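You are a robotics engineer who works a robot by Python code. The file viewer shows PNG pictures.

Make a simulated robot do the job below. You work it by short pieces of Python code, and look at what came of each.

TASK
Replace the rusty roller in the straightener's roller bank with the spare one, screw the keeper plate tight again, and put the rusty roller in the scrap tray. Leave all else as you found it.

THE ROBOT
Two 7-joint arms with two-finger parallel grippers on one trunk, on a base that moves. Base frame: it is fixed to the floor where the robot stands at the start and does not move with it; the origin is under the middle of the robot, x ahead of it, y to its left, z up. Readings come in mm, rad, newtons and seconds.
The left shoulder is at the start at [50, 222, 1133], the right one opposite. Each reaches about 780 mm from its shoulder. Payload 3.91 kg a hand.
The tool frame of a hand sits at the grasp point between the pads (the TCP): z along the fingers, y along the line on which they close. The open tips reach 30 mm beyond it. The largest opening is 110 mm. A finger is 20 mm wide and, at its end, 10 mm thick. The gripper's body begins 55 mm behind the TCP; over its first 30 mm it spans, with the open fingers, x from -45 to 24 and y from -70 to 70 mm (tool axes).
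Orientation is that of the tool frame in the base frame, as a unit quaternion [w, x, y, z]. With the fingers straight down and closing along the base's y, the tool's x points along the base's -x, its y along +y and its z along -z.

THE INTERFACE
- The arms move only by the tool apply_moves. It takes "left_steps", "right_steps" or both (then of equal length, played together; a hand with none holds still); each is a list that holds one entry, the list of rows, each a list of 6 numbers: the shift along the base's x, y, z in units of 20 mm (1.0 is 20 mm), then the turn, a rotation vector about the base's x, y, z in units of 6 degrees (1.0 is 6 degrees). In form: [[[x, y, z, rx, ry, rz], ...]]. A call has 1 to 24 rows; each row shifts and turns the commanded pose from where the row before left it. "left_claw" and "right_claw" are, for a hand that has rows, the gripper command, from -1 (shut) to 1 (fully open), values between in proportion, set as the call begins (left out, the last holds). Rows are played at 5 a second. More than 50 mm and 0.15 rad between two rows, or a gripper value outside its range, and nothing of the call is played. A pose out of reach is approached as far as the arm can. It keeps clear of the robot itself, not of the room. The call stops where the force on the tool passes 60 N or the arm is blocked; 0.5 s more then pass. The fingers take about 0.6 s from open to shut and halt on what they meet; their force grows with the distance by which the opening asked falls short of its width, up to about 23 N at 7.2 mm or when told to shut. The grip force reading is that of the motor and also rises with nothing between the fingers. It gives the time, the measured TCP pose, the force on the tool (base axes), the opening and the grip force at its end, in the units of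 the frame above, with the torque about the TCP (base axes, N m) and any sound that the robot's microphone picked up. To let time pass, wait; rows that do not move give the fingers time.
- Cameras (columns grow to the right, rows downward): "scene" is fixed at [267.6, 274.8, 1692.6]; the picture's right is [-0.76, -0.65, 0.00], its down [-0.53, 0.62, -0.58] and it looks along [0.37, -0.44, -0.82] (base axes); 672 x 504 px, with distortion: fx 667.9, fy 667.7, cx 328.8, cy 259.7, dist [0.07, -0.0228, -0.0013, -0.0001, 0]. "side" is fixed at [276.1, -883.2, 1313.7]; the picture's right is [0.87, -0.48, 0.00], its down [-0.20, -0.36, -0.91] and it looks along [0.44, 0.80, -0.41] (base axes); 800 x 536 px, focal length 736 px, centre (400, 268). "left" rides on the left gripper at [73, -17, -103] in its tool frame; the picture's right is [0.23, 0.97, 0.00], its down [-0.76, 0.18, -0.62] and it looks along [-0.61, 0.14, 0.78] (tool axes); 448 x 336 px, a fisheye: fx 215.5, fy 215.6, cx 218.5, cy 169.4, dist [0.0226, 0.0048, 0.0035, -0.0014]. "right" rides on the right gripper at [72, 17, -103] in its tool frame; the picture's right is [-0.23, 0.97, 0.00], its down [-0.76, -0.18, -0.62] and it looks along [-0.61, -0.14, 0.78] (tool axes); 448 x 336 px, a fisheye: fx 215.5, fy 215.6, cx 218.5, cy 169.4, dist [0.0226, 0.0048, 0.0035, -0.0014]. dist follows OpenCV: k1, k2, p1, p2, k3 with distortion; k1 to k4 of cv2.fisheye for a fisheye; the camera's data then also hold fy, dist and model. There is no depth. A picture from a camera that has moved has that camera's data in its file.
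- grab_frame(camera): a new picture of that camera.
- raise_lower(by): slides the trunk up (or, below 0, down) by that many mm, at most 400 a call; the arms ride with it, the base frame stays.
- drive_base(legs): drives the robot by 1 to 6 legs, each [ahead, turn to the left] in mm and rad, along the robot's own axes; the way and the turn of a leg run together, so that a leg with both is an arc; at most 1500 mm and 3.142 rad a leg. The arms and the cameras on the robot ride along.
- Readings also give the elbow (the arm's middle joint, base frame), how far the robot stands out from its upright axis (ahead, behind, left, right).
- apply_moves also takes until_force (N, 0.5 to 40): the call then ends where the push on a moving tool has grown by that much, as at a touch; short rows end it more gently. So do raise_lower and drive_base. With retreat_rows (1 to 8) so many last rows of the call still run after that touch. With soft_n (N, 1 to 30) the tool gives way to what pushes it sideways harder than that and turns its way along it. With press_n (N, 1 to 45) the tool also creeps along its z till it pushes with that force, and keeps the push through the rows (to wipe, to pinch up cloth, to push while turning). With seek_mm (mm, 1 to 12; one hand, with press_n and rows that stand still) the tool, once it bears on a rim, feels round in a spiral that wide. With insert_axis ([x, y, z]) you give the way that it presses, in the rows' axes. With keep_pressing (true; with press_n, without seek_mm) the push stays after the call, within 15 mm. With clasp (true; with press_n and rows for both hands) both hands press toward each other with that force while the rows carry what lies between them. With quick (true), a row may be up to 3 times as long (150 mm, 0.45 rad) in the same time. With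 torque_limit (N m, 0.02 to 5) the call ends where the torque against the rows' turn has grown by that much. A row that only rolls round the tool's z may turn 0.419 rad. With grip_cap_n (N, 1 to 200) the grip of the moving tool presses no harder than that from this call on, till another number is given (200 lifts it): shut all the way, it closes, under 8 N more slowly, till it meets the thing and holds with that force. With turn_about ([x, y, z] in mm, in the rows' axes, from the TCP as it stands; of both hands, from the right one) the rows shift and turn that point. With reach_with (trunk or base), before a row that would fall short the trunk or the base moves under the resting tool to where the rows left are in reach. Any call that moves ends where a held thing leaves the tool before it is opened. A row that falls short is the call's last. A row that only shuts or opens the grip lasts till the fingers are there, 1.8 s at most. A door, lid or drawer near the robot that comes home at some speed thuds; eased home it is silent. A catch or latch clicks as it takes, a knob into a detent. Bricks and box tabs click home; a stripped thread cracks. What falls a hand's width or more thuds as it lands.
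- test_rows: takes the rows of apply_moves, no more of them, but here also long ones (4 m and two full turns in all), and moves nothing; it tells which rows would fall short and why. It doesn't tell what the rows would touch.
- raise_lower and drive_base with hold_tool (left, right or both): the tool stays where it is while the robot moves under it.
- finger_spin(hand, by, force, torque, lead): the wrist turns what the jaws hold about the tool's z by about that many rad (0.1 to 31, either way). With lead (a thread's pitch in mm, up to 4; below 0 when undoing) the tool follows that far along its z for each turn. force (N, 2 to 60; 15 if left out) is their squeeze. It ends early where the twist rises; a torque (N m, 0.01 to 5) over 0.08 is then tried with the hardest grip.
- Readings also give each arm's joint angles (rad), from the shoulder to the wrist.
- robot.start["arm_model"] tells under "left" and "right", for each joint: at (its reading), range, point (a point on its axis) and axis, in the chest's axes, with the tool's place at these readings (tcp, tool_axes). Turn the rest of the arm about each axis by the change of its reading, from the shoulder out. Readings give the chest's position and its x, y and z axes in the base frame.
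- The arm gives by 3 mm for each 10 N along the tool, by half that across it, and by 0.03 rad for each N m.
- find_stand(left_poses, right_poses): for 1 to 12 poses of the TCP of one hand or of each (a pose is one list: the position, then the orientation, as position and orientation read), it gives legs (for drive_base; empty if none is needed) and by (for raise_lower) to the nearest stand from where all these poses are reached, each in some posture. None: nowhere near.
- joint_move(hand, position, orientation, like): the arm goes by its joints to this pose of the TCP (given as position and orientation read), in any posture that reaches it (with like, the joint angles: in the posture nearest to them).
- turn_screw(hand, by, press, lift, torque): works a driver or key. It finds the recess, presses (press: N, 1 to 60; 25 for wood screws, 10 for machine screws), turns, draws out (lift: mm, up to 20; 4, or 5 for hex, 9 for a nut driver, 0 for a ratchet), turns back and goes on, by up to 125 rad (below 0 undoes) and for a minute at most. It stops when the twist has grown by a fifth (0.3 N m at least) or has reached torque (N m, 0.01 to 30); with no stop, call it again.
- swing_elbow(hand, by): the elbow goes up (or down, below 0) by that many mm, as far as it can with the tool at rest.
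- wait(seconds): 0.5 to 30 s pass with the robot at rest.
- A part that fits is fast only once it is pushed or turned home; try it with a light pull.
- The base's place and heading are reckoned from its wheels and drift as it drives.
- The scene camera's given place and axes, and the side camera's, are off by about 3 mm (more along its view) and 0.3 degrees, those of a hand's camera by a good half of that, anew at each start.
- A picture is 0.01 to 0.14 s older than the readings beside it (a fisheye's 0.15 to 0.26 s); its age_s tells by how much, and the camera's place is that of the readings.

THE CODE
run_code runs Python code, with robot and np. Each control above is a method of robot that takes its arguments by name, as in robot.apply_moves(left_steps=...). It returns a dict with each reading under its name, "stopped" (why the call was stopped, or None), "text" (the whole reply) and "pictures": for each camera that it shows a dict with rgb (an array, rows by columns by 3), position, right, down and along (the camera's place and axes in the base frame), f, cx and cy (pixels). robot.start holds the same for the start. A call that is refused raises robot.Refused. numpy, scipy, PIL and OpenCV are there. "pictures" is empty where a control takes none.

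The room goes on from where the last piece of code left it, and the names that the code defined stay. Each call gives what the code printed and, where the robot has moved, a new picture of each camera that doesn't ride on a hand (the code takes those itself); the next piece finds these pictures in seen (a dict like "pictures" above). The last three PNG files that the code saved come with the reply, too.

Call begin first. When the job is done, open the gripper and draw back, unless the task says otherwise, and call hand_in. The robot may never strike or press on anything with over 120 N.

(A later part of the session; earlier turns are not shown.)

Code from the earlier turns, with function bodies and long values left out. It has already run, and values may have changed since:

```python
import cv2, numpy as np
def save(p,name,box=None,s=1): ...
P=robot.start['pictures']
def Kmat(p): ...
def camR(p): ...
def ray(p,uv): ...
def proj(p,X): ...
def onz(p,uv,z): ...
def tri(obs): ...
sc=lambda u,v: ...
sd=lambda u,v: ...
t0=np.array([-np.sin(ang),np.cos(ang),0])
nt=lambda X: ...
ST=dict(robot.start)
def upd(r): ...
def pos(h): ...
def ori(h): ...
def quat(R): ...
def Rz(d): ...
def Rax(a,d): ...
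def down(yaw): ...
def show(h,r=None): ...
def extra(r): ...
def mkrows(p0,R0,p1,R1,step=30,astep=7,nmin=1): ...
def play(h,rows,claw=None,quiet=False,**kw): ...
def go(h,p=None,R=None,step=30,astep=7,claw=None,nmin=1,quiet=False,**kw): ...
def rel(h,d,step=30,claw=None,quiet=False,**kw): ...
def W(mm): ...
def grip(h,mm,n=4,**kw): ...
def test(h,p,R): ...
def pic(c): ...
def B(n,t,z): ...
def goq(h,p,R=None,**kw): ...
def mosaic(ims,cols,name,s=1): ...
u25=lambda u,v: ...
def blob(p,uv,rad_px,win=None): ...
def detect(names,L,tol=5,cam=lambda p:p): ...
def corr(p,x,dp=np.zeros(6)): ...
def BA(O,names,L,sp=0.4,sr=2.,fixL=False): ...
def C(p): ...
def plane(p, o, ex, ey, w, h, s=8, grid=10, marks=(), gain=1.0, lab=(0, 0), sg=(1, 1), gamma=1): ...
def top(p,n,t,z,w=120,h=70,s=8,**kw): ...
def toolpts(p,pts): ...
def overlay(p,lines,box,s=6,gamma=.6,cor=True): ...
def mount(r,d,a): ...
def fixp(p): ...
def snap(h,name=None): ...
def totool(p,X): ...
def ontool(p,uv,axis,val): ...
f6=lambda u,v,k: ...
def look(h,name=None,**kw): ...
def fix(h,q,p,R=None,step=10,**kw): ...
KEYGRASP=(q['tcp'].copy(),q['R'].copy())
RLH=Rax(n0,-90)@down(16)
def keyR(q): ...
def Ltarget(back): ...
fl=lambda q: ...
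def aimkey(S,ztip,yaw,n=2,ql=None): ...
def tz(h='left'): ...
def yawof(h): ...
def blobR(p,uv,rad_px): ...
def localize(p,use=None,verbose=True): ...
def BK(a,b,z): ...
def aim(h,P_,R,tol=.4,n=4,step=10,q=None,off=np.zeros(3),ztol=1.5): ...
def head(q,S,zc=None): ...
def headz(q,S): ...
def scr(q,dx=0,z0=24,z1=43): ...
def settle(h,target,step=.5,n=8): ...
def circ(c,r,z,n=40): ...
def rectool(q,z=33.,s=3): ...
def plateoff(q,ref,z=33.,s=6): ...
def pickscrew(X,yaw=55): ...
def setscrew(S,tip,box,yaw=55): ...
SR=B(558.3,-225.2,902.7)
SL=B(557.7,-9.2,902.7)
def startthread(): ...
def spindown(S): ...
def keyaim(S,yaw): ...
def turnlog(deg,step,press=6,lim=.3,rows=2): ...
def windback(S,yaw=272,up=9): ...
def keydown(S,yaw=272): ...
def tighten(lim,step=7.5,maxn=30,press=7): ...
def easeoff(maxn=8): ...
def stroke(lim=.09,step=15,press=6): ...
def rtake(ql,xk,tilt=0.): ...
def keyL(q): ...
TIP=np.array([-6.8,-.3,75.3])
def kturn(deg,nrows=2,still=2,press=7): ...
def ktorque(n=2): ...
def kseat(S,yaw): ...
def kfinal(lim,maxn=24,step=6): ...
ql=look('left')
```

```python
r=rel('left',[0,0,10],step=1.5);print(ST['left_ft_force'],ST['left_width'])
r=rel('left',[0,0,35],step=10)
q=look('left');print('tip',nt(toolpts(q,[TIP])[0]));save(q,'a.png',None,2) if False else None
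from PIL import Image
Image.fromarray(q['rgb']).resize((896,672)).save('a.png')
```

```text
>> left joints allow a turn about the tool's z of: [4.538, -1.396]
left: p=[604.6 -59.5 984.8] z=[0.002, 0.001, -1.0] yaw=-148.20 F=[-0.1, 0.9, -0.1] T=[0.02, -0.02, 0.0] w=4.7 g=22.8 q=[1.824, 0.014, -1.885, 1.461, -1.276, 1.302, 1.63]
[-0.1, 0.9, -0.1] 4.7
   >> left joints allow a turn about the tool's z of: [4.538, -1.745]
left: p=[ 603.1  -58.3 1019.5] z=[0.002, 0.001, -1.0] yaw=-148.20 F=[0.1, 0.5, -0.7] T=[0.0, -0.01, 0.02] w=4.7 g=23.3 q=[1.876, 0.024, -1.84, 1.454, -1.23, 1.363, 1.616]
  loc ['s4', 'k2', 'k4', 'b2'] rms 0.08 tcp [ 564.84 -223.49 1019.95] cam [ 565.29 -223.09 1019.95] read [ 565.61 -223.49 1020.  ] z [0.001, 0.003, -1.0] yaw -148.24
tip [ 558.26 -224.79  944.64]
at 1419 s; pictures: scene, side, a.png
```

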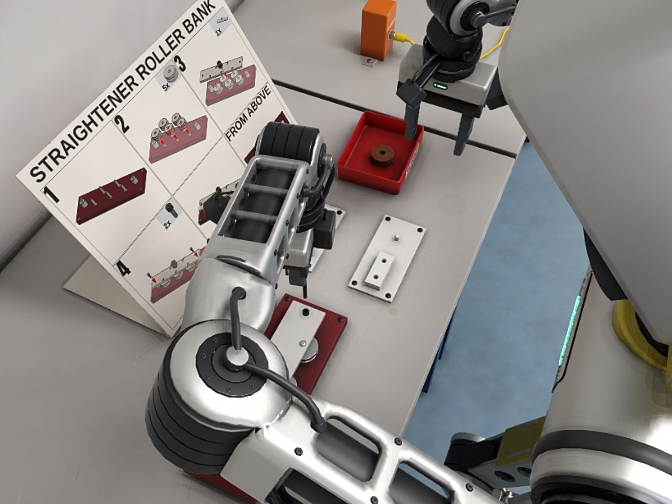

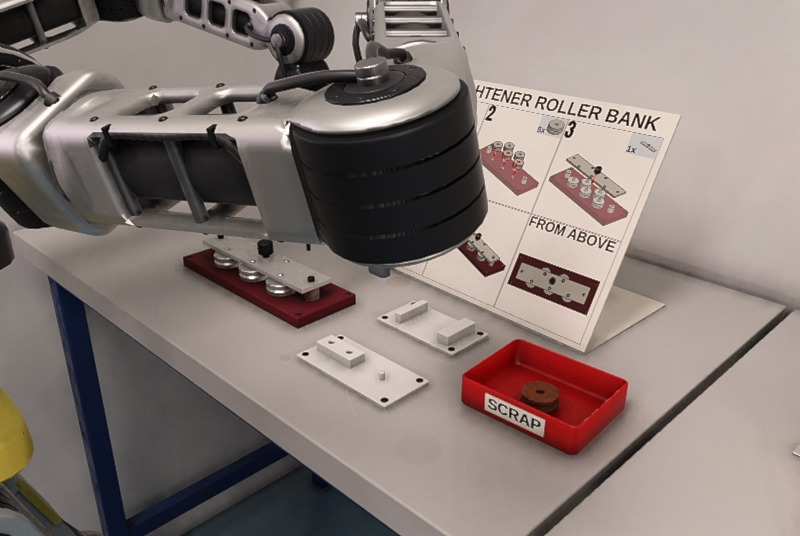

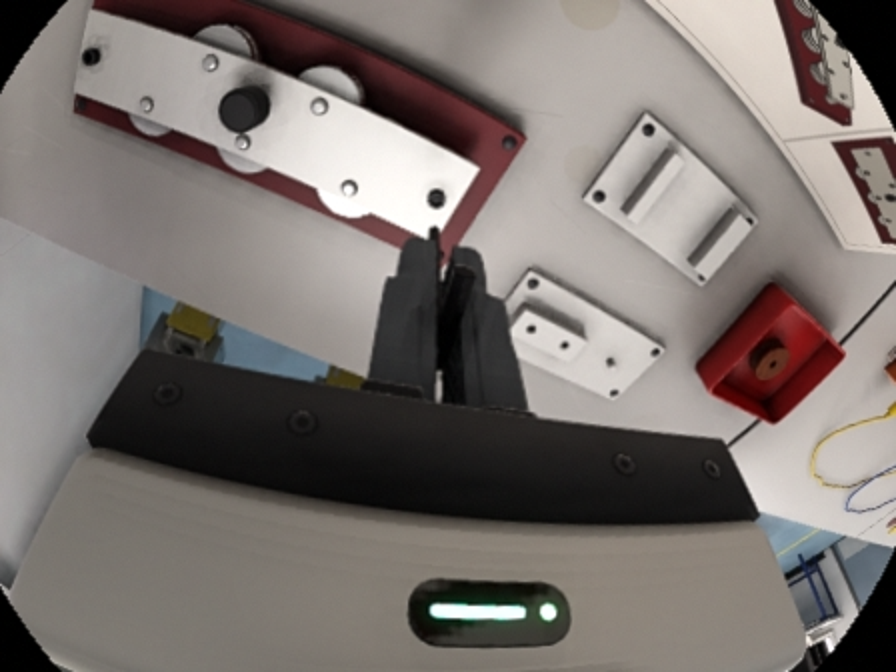

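```python
goq('left',np.r_[SL[:2],1020],down(262));show('left')
ql=kseat(SL,262)
Image.fromarray(ql['rgb']).resize((896,672)).save('a.png')
```

```text
left: p=[ 537.4  144.5 1019.4] z=[-0.001, 0.002, -1.0] yaw=-97.87 F=[-0.5, -0.9, 0.0] T=[0.02, 0.0, -0.02] w=4.7 g=23.2 q=[2.042, 0.672, -2.044, 1.918, -1.274, 1.304, 2.26]
   aim err [0.62 0.9  1.73] [-0.17 -0.07  0.06]
   aim err [ 0.82 -0.38 -1.41] [-0.23 -0.22  0.04]
   aim err [-1.11  0.6  -1.15] [-0.    0.61 -0.45]
   aim err [-0.21  0.02 -0.26] [ 0.26  0.03 -0.  ]
left: p=[540.5 150.2 979.5] z=[-0.003, 0.003, -1.0] yaw=-97.87 F=[-1.1, -0.4, 0.7] T=[0.01, -0.04, 0.0] w=4.7 g=23.1 q=[1.958, 0.674, -2.087, 1.909, -1.361, 1.232, 2.26] STOPPED: stopped in row 16 (left hand): the force on the tool changed by as much as was asked; the commanded pose now lies on the row's line, as far along as the tool got
  loc ['b3', 'b4'] rms 0.13 tcp [561.13  -3.65 977.13] cam [562.26  -4.36 976.93] read [560.96  -4.63 979.5 ] z [-0.0, 0.004, -1.0] yaw -97.95
tip [558.07  -9.43 901.81] [-0.6, 0.8, 7.0]
at 1432 s; pictures: scene, side, a.png
```

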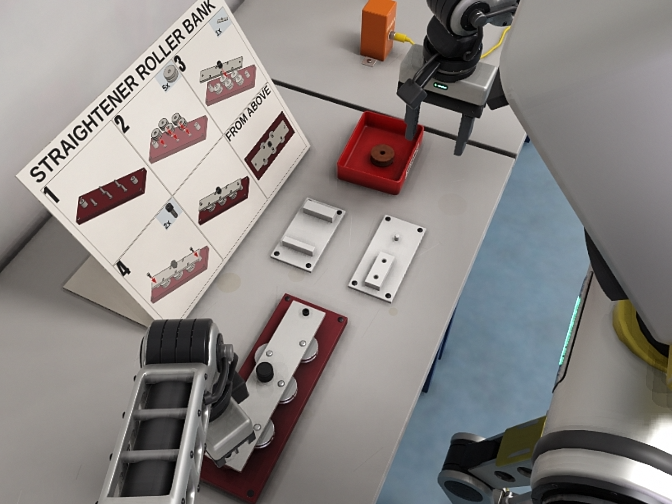

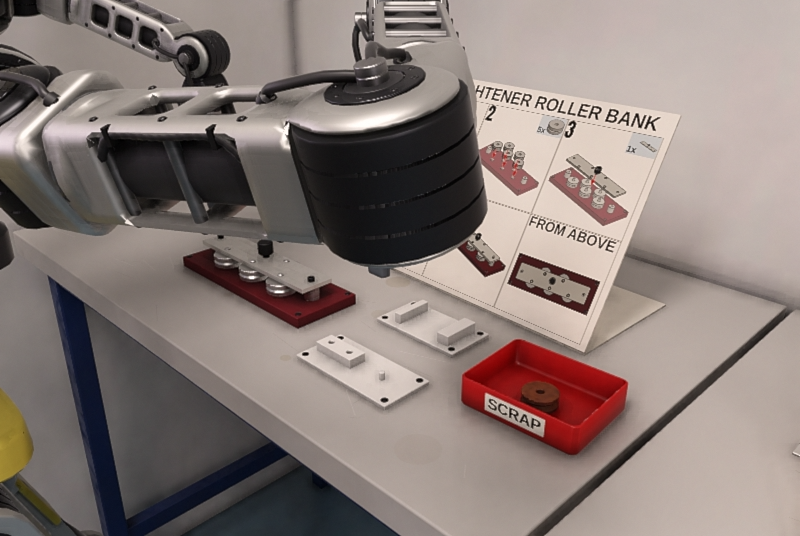

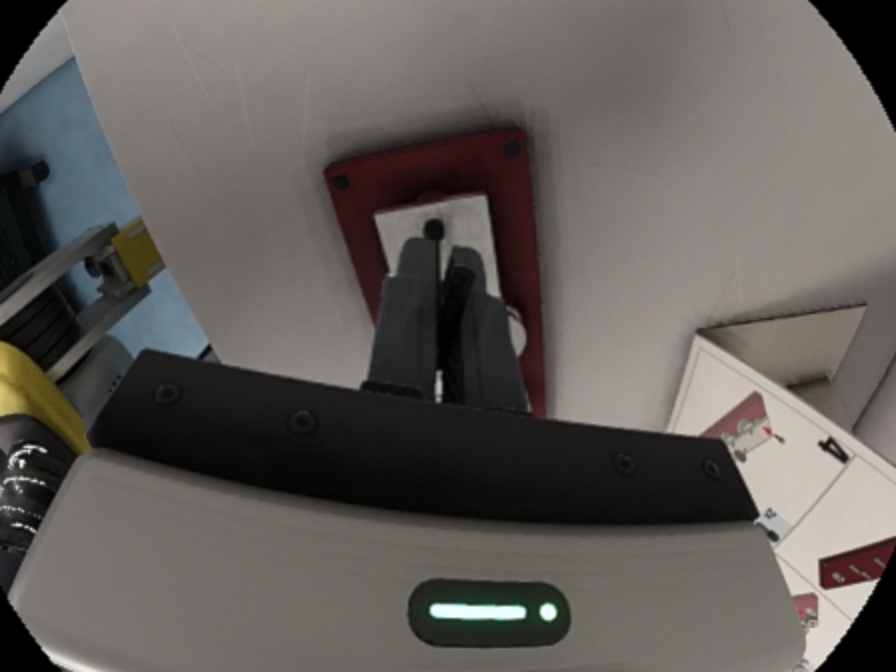

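```python
kfinal(.305,maxn=16)
```

```text
yaw 256 z 979.4 [-0.4, 1.0, 5.6] T 0.029 4.7
yaw 251 z 977.8 [-0.7, 1.8, 7.0] T 0.137 4.5
yaw 244 z 977.8 [-1.6, 0.9, 6.0] T 0.152 4.5
yaw 239 z 978.4 [0.1, 2.1, 6.8] T 0.238 4.5
yaw 233 z 978.0 [-0.2, 2.1, 8.3] T 0.243 4.5
yaw 227 z 978.2 [-1.6, 1.3, 6.6] T 0.224 4.6
yaw 221 z 978.3 [-0.4, 3.1, 6.9] T 0.265 4.6
yaw 215 z 978.3 [-0.3, 2.4, 6.0] T 0.224 4.5
yaw 209 z 978.0 [-0.2, 1.8, 8.1] T 0.284 5.1
yaw 203 z 977.5 [-0.2, 1.7, 8.1] T 0.312 4.8
at 1452 s; pictures: scene, side
```

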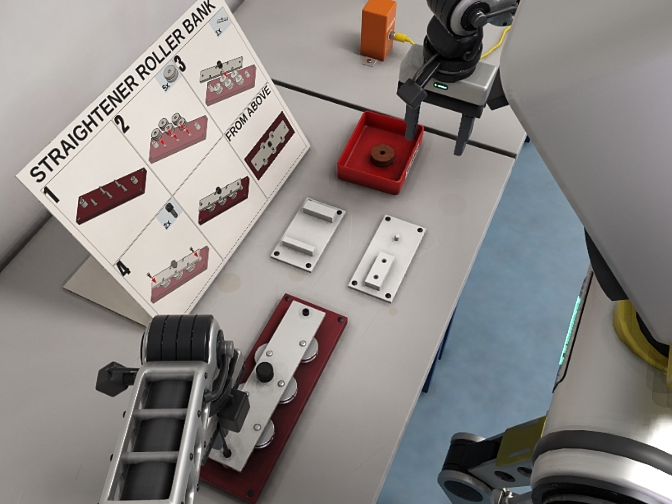

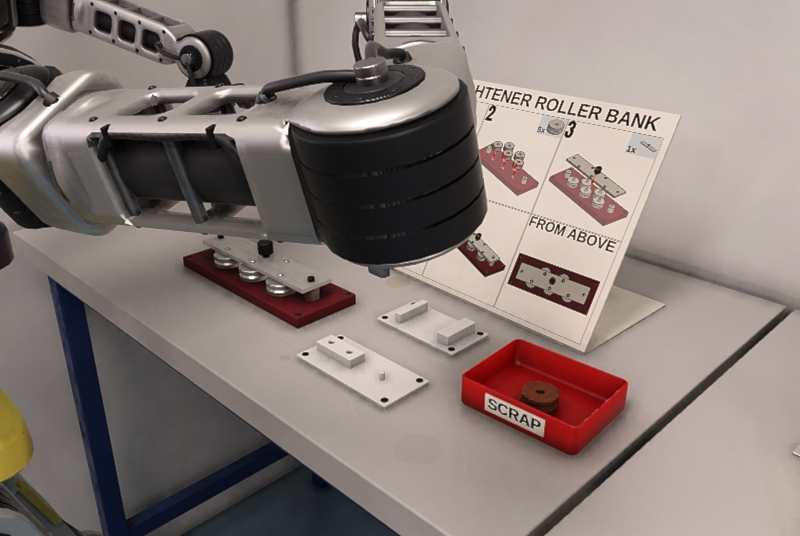

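```python
print('T',ktorque(5),ST['left_width'])
T=ktorque(3)
if T<0.29:
    kfinal(.305,maxn=3,step=5);print('T',ktorque(5),ST['left_width'])
for i in range(5):
    kturn(+3,press=0);T=ktorque();print('yaw %.0f'%(yawof('left')%360),'T %.3f'%T,ST['left_ft_force'],ST['left_width'])
    if T<0.04: break
r=rel('left',[0,0,10],step=1.5);print(ST['left_ft_force'],ST['left_width'])
r=rel('left',[0,0,35],step=10)
q=look('left');print('tip',nt(toolpts(q,[TIP])[0]))
Image.fromarray(q['rgb']).resize((896,672)).save('a.png')
```

```text
T 0.2124811570768751 4.9
yaw 198 z 977.7 [-0.1, 1.3, 6.9] T 0.328 4.8
T 0.25392464595298403 4.4
yaw 200 T -0.004 [-0.1, 2.8, 6.0] 4.5
   >> left joints allow a turn about the tool's z of: [4.189, -1.92]
left: p=[545.5 145.8 984.3] z=[0.004, -0.001, -1.0] yaw=-159.96 F=[-0.7, -0.4, -0.4] T=[0.02, 0.01, 0.0] w=4.5 g=23.2 q=[1.894, 0.684, -1.981, 1.894, -1.396, 1.302, 1.194]
[-0.7, -0.4, -0.4] 4.5
   >> left joints allow a turn about the tool's z of: [4.189, -2.094]
left: p=[ 546.   146.6 1019.8] z=[0.004, 0.001, -1.0] yaw=-159.85 F=[0.0, 0.0, -0.5] T=[-0.03, 0.0, 0.01] w=4.5 g=23.5 q=[1.951, 0.695, -1.936, 1.89, -1.33, 1.374, 1.176]
  loc ['b3', 'b4'] rms 0.12 tcp [ 564.06   -9.75 1019.79] cam [ 563.88   -9.37 1019.81] read [ 565.49   -9.88 1019.8 ] z [0.005, -0.001, -1.0] yaw -160.02
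tip [557.64  -9.99 944.45]
at 1467 s; pictures: scene, side, a.png
```

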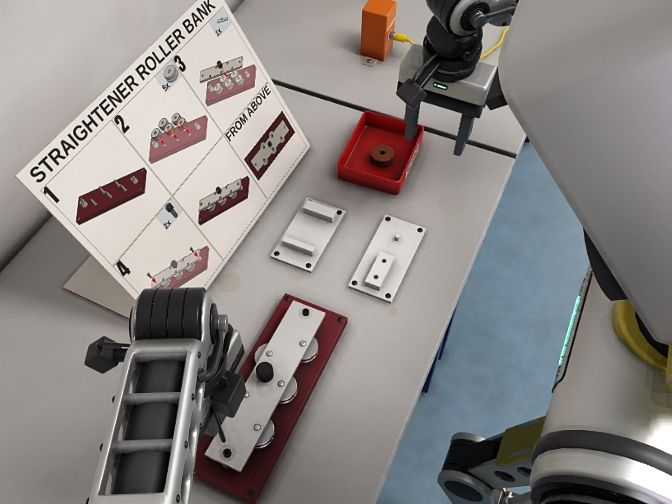

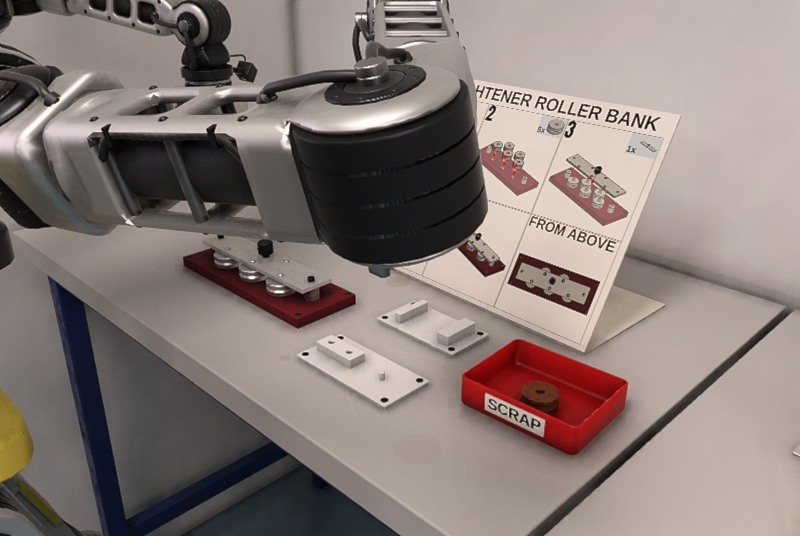

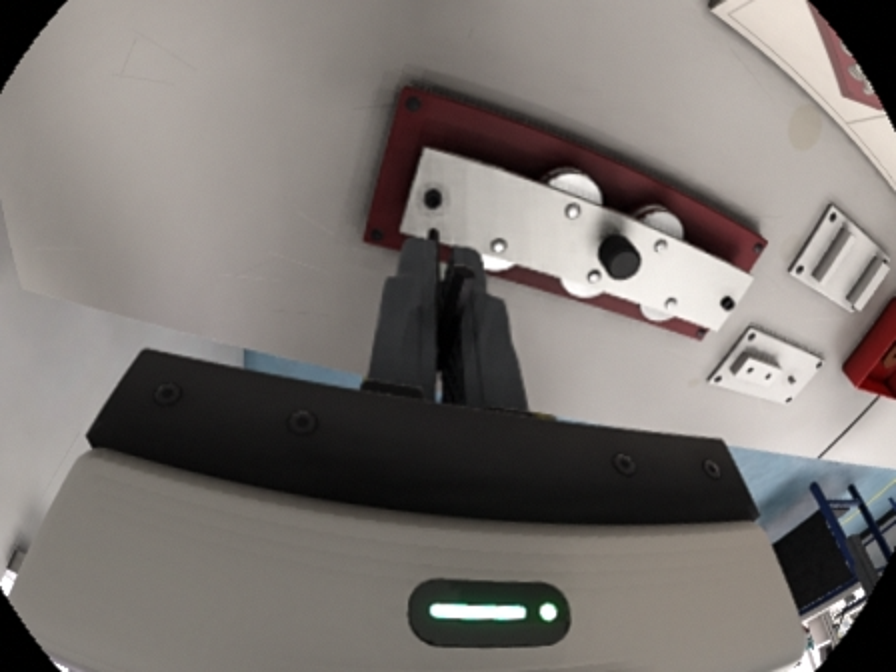

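```python
goq('left',B(540,-40,1050),down(100));show('left')
goq('left',B(530,-80,1050),down(16));show('left')
goq('left',B(518,-150,1030),RLH);show('left')
goq('right',B(510,-400,1090),down(-74),claw=W(40));show('right')
goq('right',B(515,-360,1090),down(-164));show('right')
goq('right',B(518,-300,1090),down(-254));show('right')
```

```text
left: p=[ 529.9  110.2 1048.8] z=[0.003, 0.003, -1.0] yaw=99.98 F=[0.2, -0.4, -0.2] T=[0.01, 0.0, 0.01] w=4.5 g=23.6 q=[1.908, 0.661, -1.756, 1.95, -1.318, 1.497, -0.435]
left: p=[ 529.9   69.  1049.7] z=[-0.005, 0.005, -1.0] yaw=16.10 F=[-0.1, 0.0, -0.5] T=[0.05, 0.0, 0.01] w=4.5 g=23.6 q=[1.82, 0.546, -1.646, 1.93, -1.349, 1.555, -1.778]
left: p=[ 540.    -1.7 1031.4] z=[0.273, -0.962, 0.005] yaw=-113.04 F=[-0.4, -0.6, 0.2] T=[0.02, 0.01, 0.01] w=4.5 g=22.9 q=[0.653, 0.808, -0.965, 1.976, -0.717, 0.646, -2.986]
right: p=[ 598.2 -245.7 1088.9] z=[0.001, 0.002, -1.0] yaw=-74.15 F=[-0.1, 0.0, 0.6] T=[0.01, -0.02, 0.01] w=39.9 g=0.1 q=[2.072, 1.073, -1.785, 2.114, -1.253, 1.642, -0.527]
right: p=[ 598.3 -201.4 1090.7] z=[-0.004, -0.001, -1.0] yaw=-164.26 F=[-1.1, 0.8, -0.1] T=[-0.03, 0.0, -0.04] w=39.9 g=0.0 q=[2.185, 0.897, -1.927, 2.059, -1.175, 1.525, 1.1]
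right: p=[ 580.8 -145.5 1088.6] z=[0.0, -0.003, -1.0] yaw=106.10 F=[-0.3, -0.2, -0.4] T=[0.0, -0.02, 0.01] w=39.9 g=0.0 q=[2.302, 0.66, -2.07, 2.026, -1.059, 1.342, 2.744]
at 1483 s; pictures: scene, side
```

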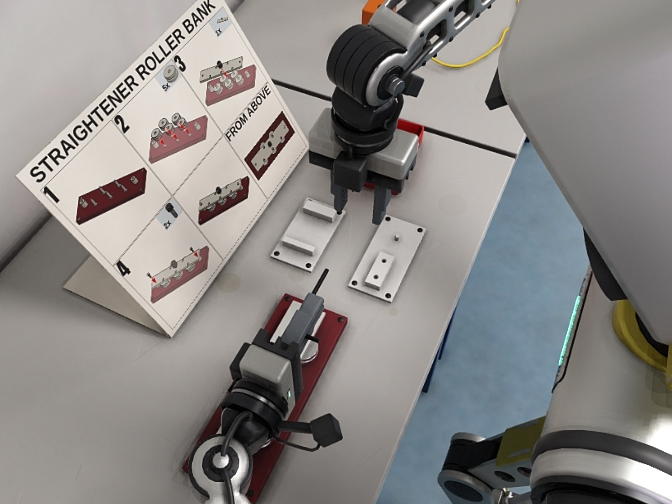

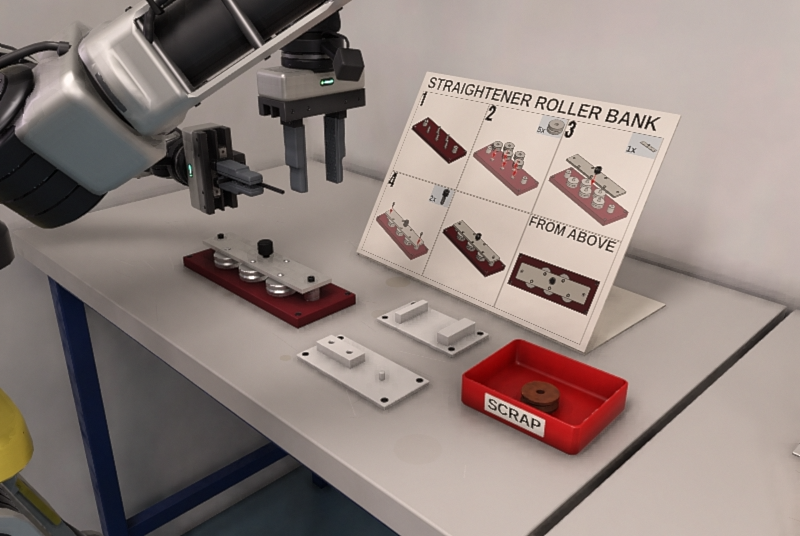

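```python
goq('left',B(511,-234,1029),RLH,step=15)
ql=aim('left',B(511,-234,1029),RLH,tol=.8,n=3)
ql=look('left');qr=look('right')
print(nt(toolpts(ql,[TIP])[0]))
K=keyL(ql)
Image.fromarray(qr['rgb']).resize((896,672)).save('a.png')
Image.fromarray(ql['rgb']).resize((896,672)).save('b.png')
```

```text
aim err [0.23 0.44 0.53] [ 0.38 -0.03  0.4 ]
   aim err [0.33 0.1  0.04] [-0.28  0.12 -0.17]
  loc ['s2', 's4', 'k2', 'b1'] rms 0.11 tcp [ 511.35 -233.89 1028.99] cam [ 513.38 -234.44 1029.8 ] read [ 511.23 -234.63 1030.9 ] z [-0.003, -1.0, 0.005] yaw 172.67
  loc [] rms 0.00 tcp [ 516.03 -300.45 1089.29] cam [ 516.03 -300.45 1089.29] read [ 517.89 -299.9  1088.9 ] z [-0.004, -0.001, -1.0] yaw 106.30
[ 517.93 -309.21 1029.61]
at 1488 s; pictures: scene, side, a.png, b.png
```

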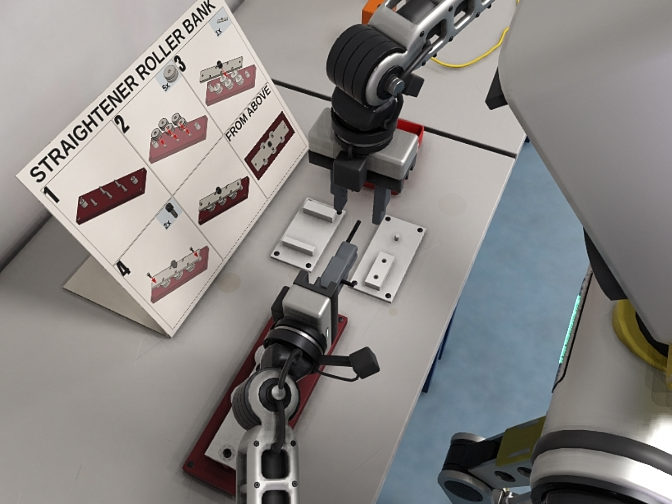

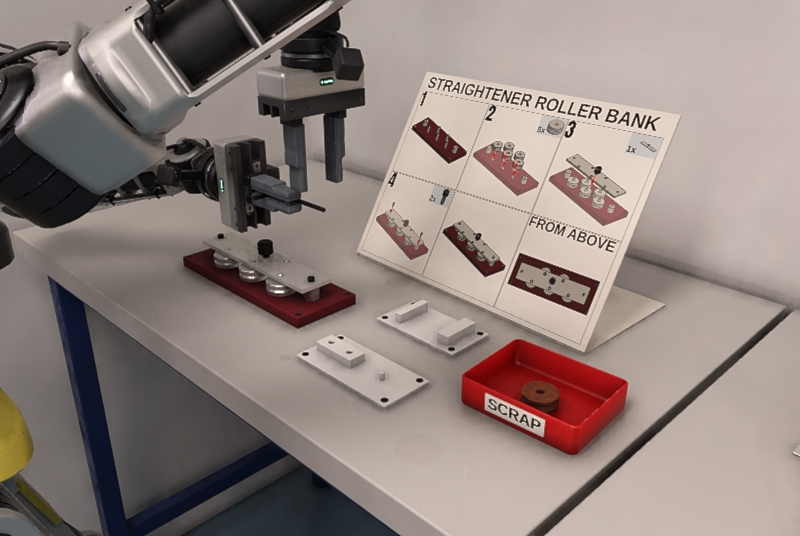

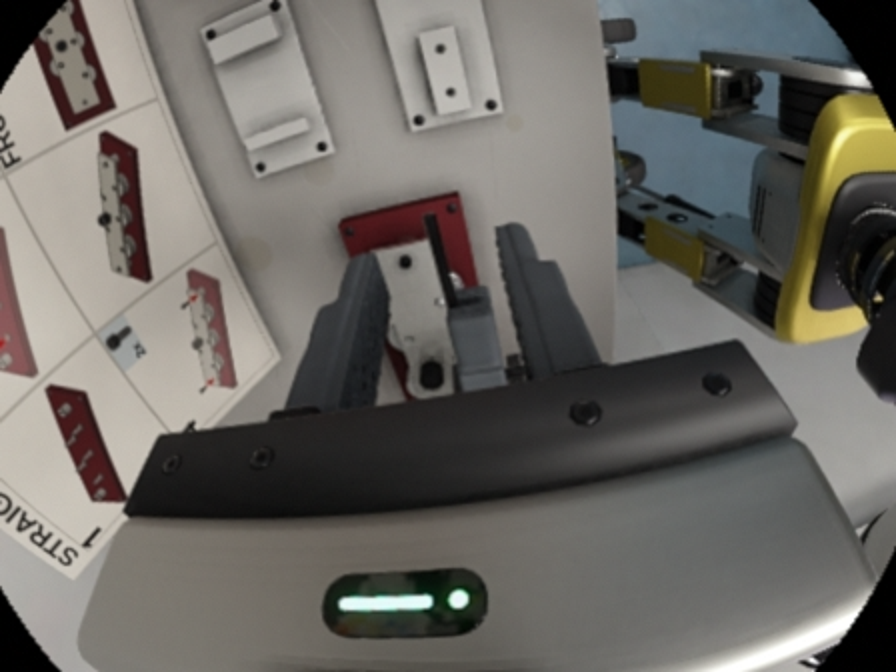

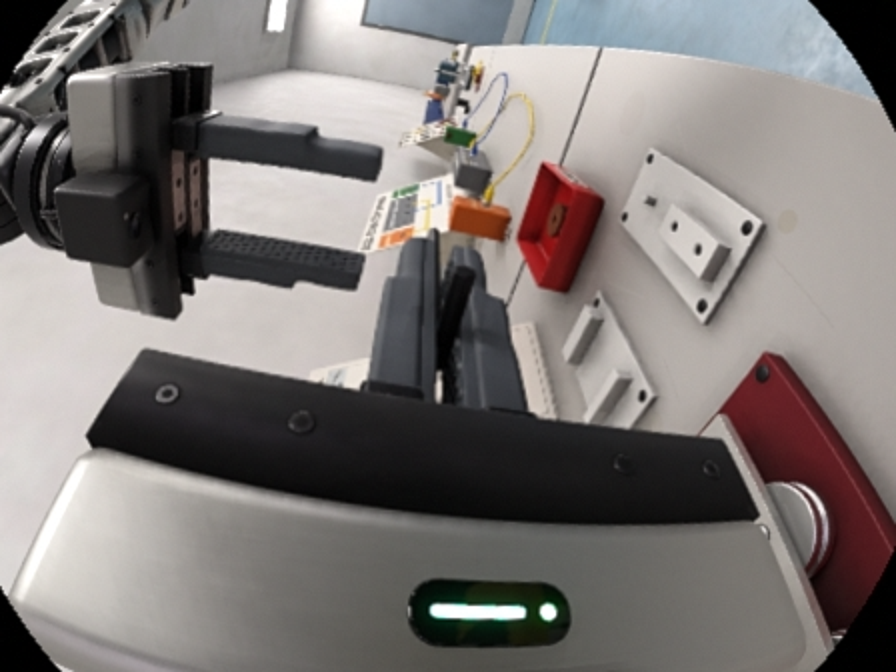

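```python
pr=rtake(ql,xk=-6.9)
show('right');show('left')
ql=look('left')
L=toolpts(ql,[[-6.8,-.3,75.3],[-6.8,-.3,30]])
im=overlay(pr,[L],[170,80,290,200],6)
Image.fromarray(im).save('a.png')
im=overlay(ql,[L],[160,70,280,190],6)
Image.fromarray(im).save('b.png')
```

```text
loc ['s2', 's4', 'b1'] rms 0.06 tcp [ 515.9  -281.04 1084.56] cam [ 515.96 -280.54 1084.44] read [ 516.69 -281.24 1085.5 ] z [-0.0, -0.005, -1.0] yaw 105.74
   aim err [0.02 0.41 0.28] [-0.1  -0.1  -0.03]
  loc ['s2', 's4', 'k2', 'k4', 'b1', 'b2'] rms 0.07 tcp [ 518.23 -280.44 1050.36] cam [ 518.09 -281.02 1050.62] read [ 519.59 -280.93 1049.6 ] z [0.0, -0.006, -1.0] yaw 105.80
right tcp in left [ -6.97 -21.17  46.62]
right: p=[ 576.9 -126.8 1049.6] z=[0.002, -0.004, -1.0] yaw=105.69 F=[0.1, -0.9, 0.3] T=[-0.02, 0.0, 0.01] w=24.2 g=0.0 q=[2.22, 0.581, -2.096, 2.033, -1.134, 1.244, 2.822]
left: p=[ 555.4  -84.4 1030.9] z=[0.273, -0.962, 0.007] yaw=176.61 F=[-0.9, 0.1, 0.7] T=[0.03, 0.02, 0.0] w=4.5 g=23.6 q=[0.67, 0.55, -1.019, 1.939, -1.08, 0.534, -2.705]
  loc ['s2', 's4', 'k2', 'b1'] rms 0.07 tcp [ 510.77 -233.28 1029.53] cam [ 512.28 -232.79 1029.81] read [ 510.61 -234.25 1030.9 ] z [-0.002, -1.0, 0.003] yaw 147.02
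at 1494 s; pictures: scene, side, a.png, b.png
```

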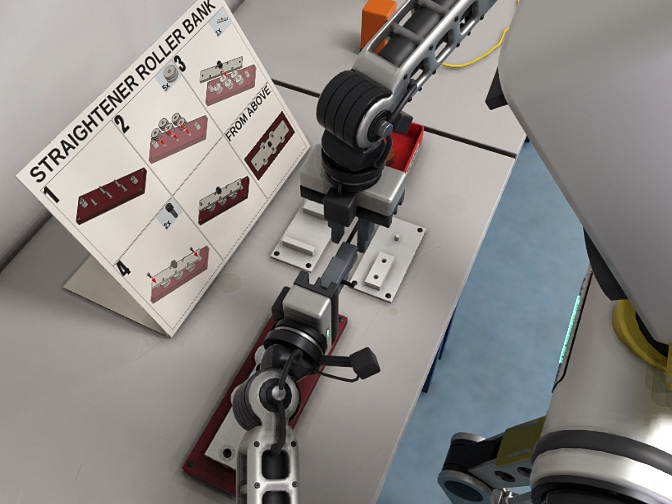

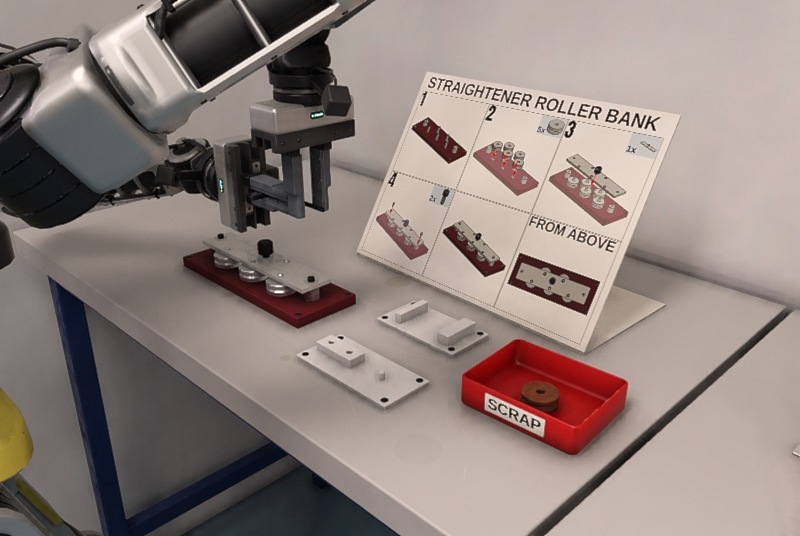

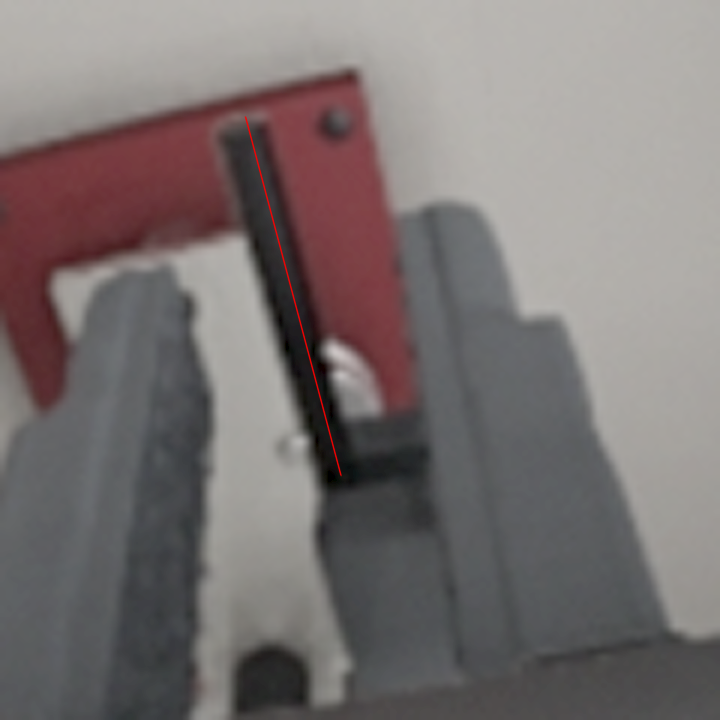

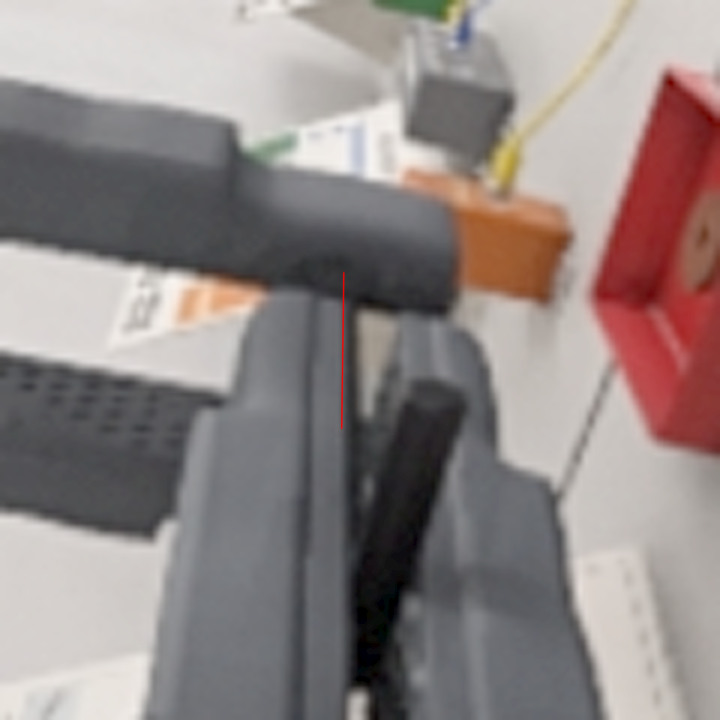

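```python
grip('right',10,n=4)
r=play('right',[[0.]*6]*7,-1,grip_cap_n=200)
print(ST['right_width'],ST['right_ft_force'],ST['left_ft_force'])
if 4.0<ST['right_width']<5.6:
    grip('left',22,n=5)
    pr=look('right')
    r=rel('left',t0*30 if len(t0)==3 else np.r_[t0,0]*30,step=5,until_force=3)
    show('right')
    if not r.get('stopped'):
        r=rel('left',t0*50 if len(t0)==3 else np.r_[t0,0]*50,step=12)
    pr=look('right')
    Image.fromarray(overlay(pr,[toolpts(pr,[[28.5,0,21],[-52,0,21]])],[150,70,330,230],5)).save('a.png')
```

```text
>> right joints allow a turn about the tool's z of: [0.524, -5.934]
right: p=[ 576.9 -126.8 1049.6] z=[0.001, -0.006, -1.0] yaw=106.26 F=[0.3, 0.0, -1.7] T=[-0.01, -0.01, 0.01] w=9.8 g=0.0 q=[2.218, 0.581, -2.094, 2.033, -1.134, 1.244, 2.813]
   >> right joints allow a turn about the tool's z of: [0.524, -5.934]
right: p=[ 576.8 -126.9 1049.6] z=[0.001, -0.006, -1.0] yaw=106.26 F=[-0.3, -0.6, 0.3] T=[-0.03, 0.02, 0.06] w=4.9 g=22.3 q=[2.218, 0.581, -2.094, 2.033, -1.134, 1.246, 2.813]
4.9 [-0.3, -0.6, 0.3] [0.6, -0.8, -0.3]
   >> left joints allow a turn about the tool's z of: [0.349, -6.283]
left: p=[ 555.5  -84.3 1030.9] z=[0.274, -0.962, 0.007] yaw=166.16 F=[-0.7, 0.5, 0.6] T=[0.0, 0.01, 0.02] w=21.9 g=0.0 q=[0.67, 0.55, -1.019, 1.939, -1.08, 0.534, -2.705]
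  loc ['s2', 's4', 'k2', 'k4', 'b1', 'b2'] rms 0.08 tcp [ 517.99 -280.28 1050.34] cam [ 517.62 -279.91 1051.3 ] read [ 519.59 -280.93 1049.5 ] z [0.001, -0.007, -1.0] yaw 106.30
   >> left joints allow a turn about the tool's z of: [0.349, -6.283]
left: p=[ 548.2  -53.7 1031. ] z=[0.274, -0.962, 0.007] yaw=166.16 F=[-0.1, -0.1, 0.1] T=[0.01, 0.01, 0.0] w=21.9 g=0.0 q=[0.616, 0.627, -0.942, 1.974, -1.016, 0.597, -2.754]
right: p=[ 576.9 -126.8 1049.5] z=[0.004, -0.005, -1.0] yaw=106.26 F=[-0.1, -0.3, 0.9] T=[0.02, -0.01, 0.01] w=4.9 g=23.2 q=[2.218, 0.581, -2.094, 2.033, -1.134, 1.244, 2.813]
   >> left joints allow a turn about the tool's z of: [0.349, -6.283]
left: p=[ 533.3   -7.2 1029.6] z=[0.272, -0.962, 0.007] yaw=166.08 F=[-0.8, 0.4, 1.3] T=[0.02, -0.01, 0.0] w=21.9 g=0.1 q=[0.52, 0.74, -0.812, 2.002, -0.902, 0.707, -2.843]
  loc ['s2', 's4', 'k2', 'k4', 'b1', 'b2'] rms 0.07 tcp [ 517.99 -280.27 1050.43] cam [ 517.63 -279.9  1051.31] read [ 519.56 -281.03 1049.5 ] z [0.001, -0.007, -1.0] yaw 106.30
at 1503 s; pictures: scene, side, a.png
```

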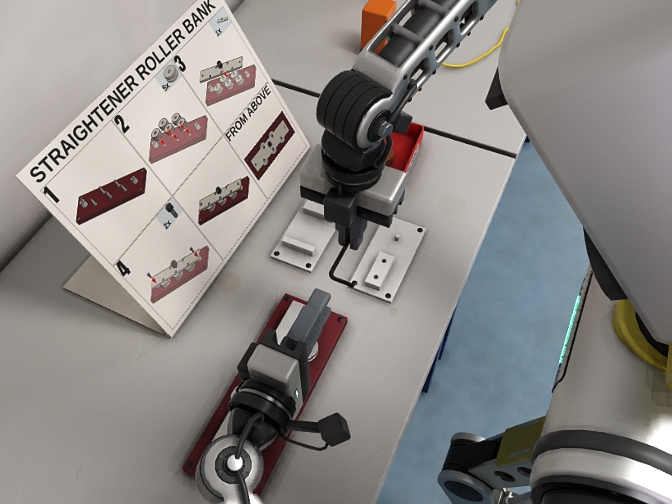

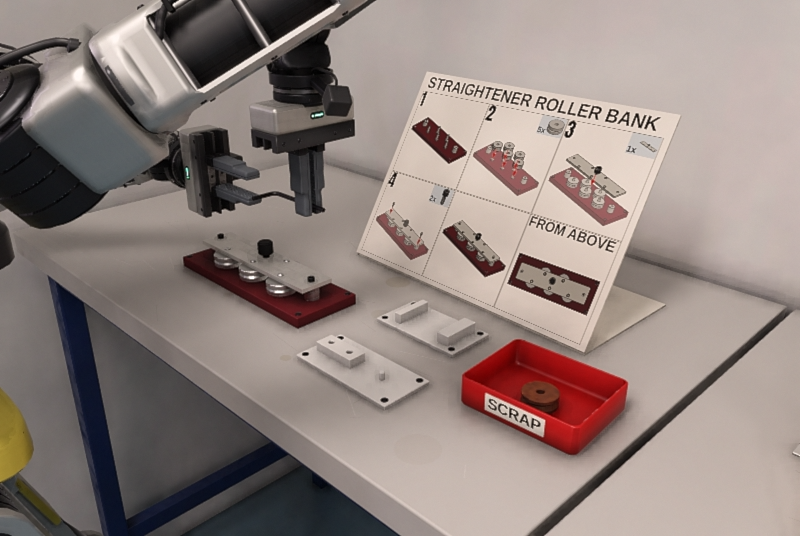

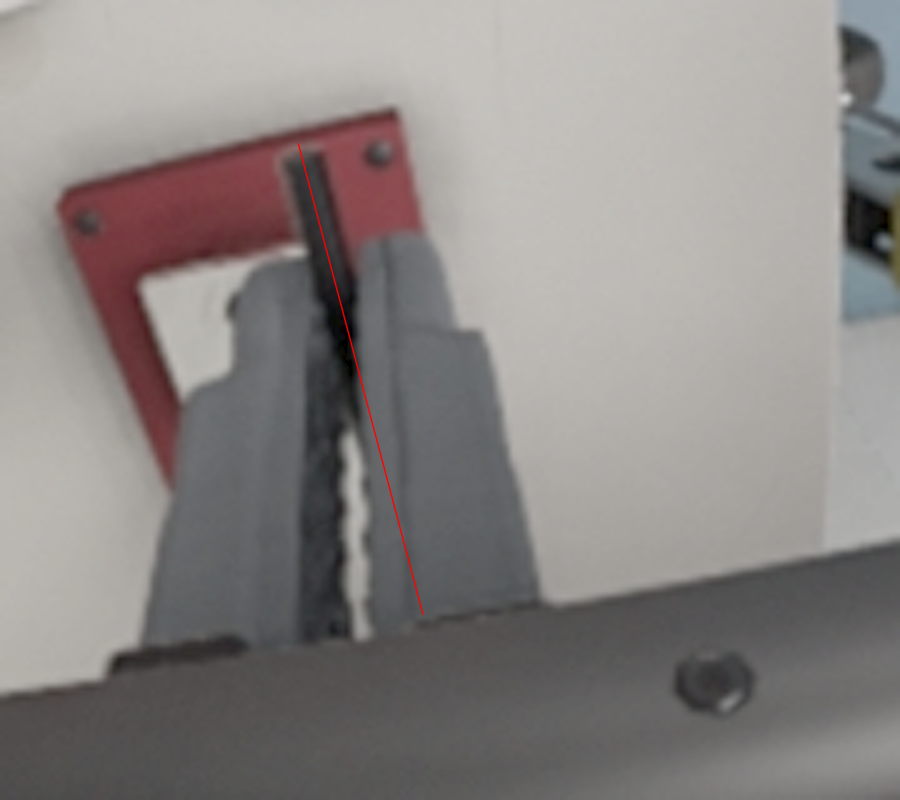

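```python
ql=look('left')
KR=np.array([[28,0,21],[-54.8,0,21],[-61.3,2.7,21],[-64,9,21],[-64,34,21]])
Image.fromarray(overlay(ql,[toolpts(pr,KR)],[140,50,320,200],5)).save('a.png')
goq('left',B(500,-60,1060),RLH)
goq('left',B(490,20,1080),down(16))
goq('left',B(440,200,1090),down(100));show('left')
goq('right',B(518,-300,1090),down(-254))
goq('right',B(515,-360,1080),down(-164));show('right')
goq('right',B(560,-365,1020),down(-74));show('right')
print(KEYGRASP)
```

```text
loc ['s2'] rms 0.10 tcp [ 509.76 -153.18 1028.87] cam [ 511.02 -153.51 1030.3 ] read [ 511.06 -153.96 1029.6 ] z [-0.003, -1.0, 0.004] yaw 165.48
left: p=[ 367.   314.2 1090.5] z=[0.008, -0.006, -1.0] yaw=100.14 F=[-0.8, 0.3, 0.2] T=[0.02, 0.0, -0.03] w=21.9 g=0.0 q=[1.595, 1.564, -1.192, 2.199, -1.321, 1.885, -1.007]
right: p=[ 596.3 -203.4 1078.6] z=[-0.002, -0.0, -1.0] yaw=-164.13 F=[0.6, 0.1, 0.4] T=[-0.02, -0.02, -0.02] w=4.9 g=23.2 q=[2.175, 0.904, -1.95, 2.084, -1.201, 1.494, 1.112]
right: p=[ 638.6 -198.5 1021. ] z=[0.004, 0.015, -1.0] yaw=-73.90 F=[-0.5, -0.3, -0.5] T=[0.02, 0.01, 0.01] w=4.9 g=22.8 q=[1.925, 0.887, -1.897, 1.963, -1.381, 1.433, -0.532]
(array([ 689.83, -176.97,  901.77]), array([[-0.28,  0.96,  0.  ],
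       [ 0.96,  0.28,  0.  ],
       [ 0.  ,  0.01, -1.  ]]))
at 1517 s; pictures: scene, side, a.png
```

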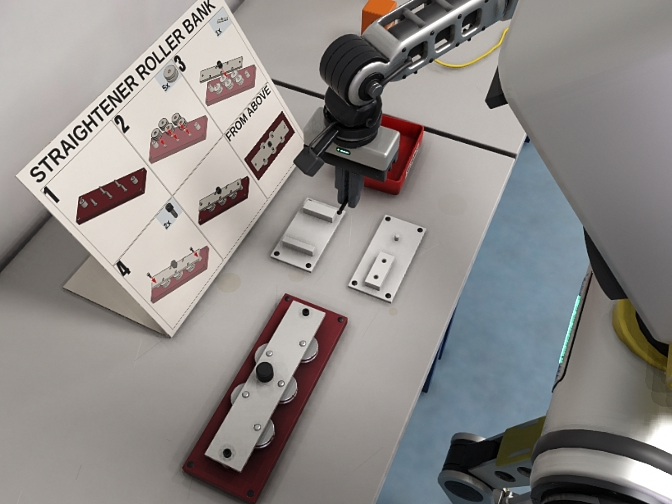

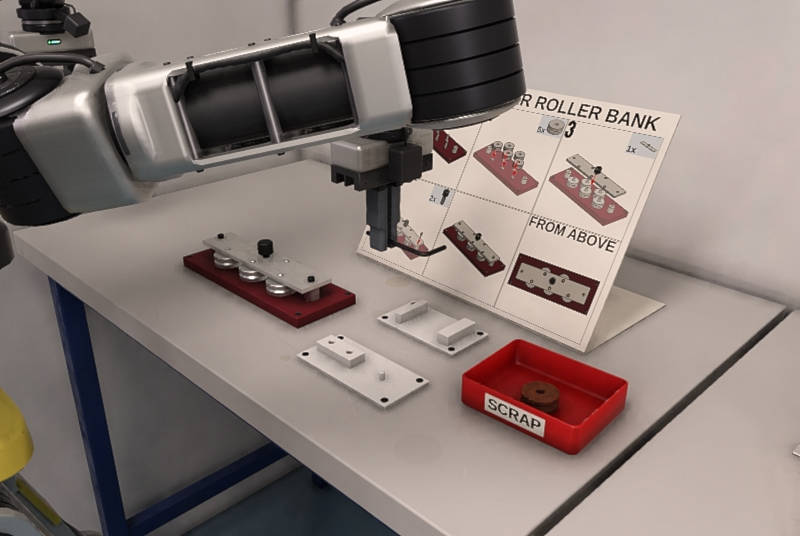

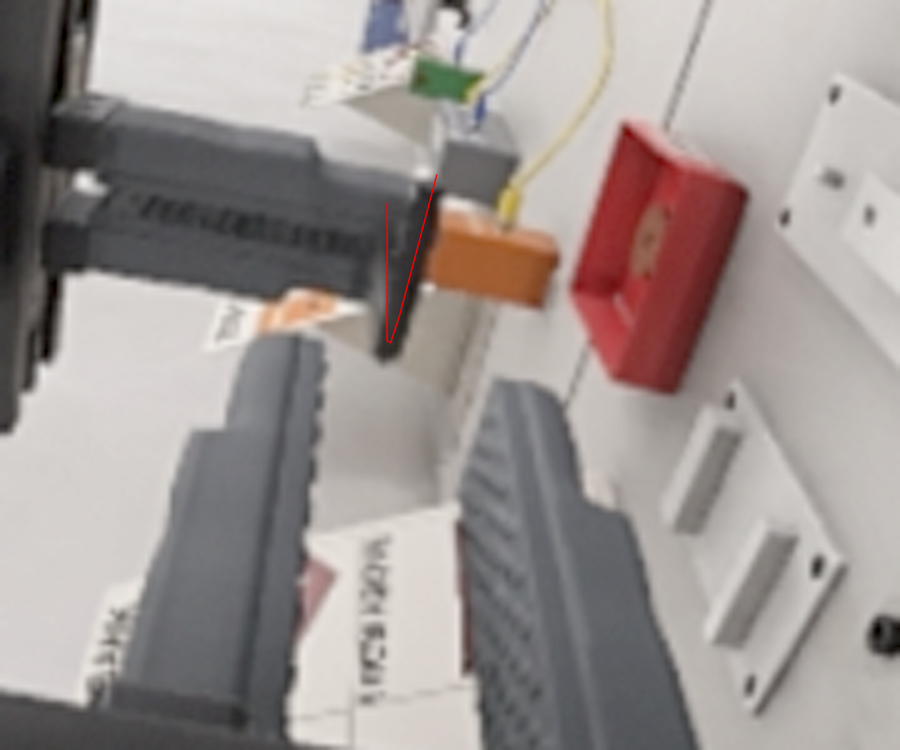

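```python
RK=down(-74)
goq('right',B(614.3,-358.5,950),RK,step=20)
q=aim('right',B(614.3,-358.5,915),RK,tol=.6,n=4,step=8)
q=look('right');show('right')
Image.fromarray(overlay(q,[toolpts(q,KR)],[130,50,330,230],5)).save('a.png')
s=pic('side');sc=pic('scene')
def crop(p,box,s=6): return cv2.resize(p['rgb'][box[1]:box[3],box[0]:box[2]],None,fx=s,fy=s,interpolation=cv2.INTER_CUBIC)
Image.fromarray(crop(s,[360,260,510,370])).save('b.png')
Image.fromarray(crop(P['side'],[360,260,510,370])).save('c.png')
```

```text
aim err [-0.81 -0.34  1.01] [ 0.2   0.23 -0.25]
   aim err [0.22 0.33 0.18] [ 0.14  0.27 -0.22]
  loc ['s2', 's4', 'k2', 'k4', 'b1'] rms 0.05 tcp [ 614.53 -358.26  915.22] cam [ 614.85 -357.72  916.  ] read [ 614.67 -358.55  915.4 ] z [-0.005, 0.002, -1.0] yaw -74.23
right: p=[ 689.7 -175.2  915.4] z=[-0.004, 0.001, -1.0] yaw=-74.15 F=[-0.2, -0.5, -0.6] T=[-0.01, -0.02, 0.0] w=4.9 g=22.4 q=[1.695, 0.716, -1.979, 1.672, -1.503, 1.237, -0.63]
at 1522 s; pictures: scene, side, a.png, b.png, c.png
```

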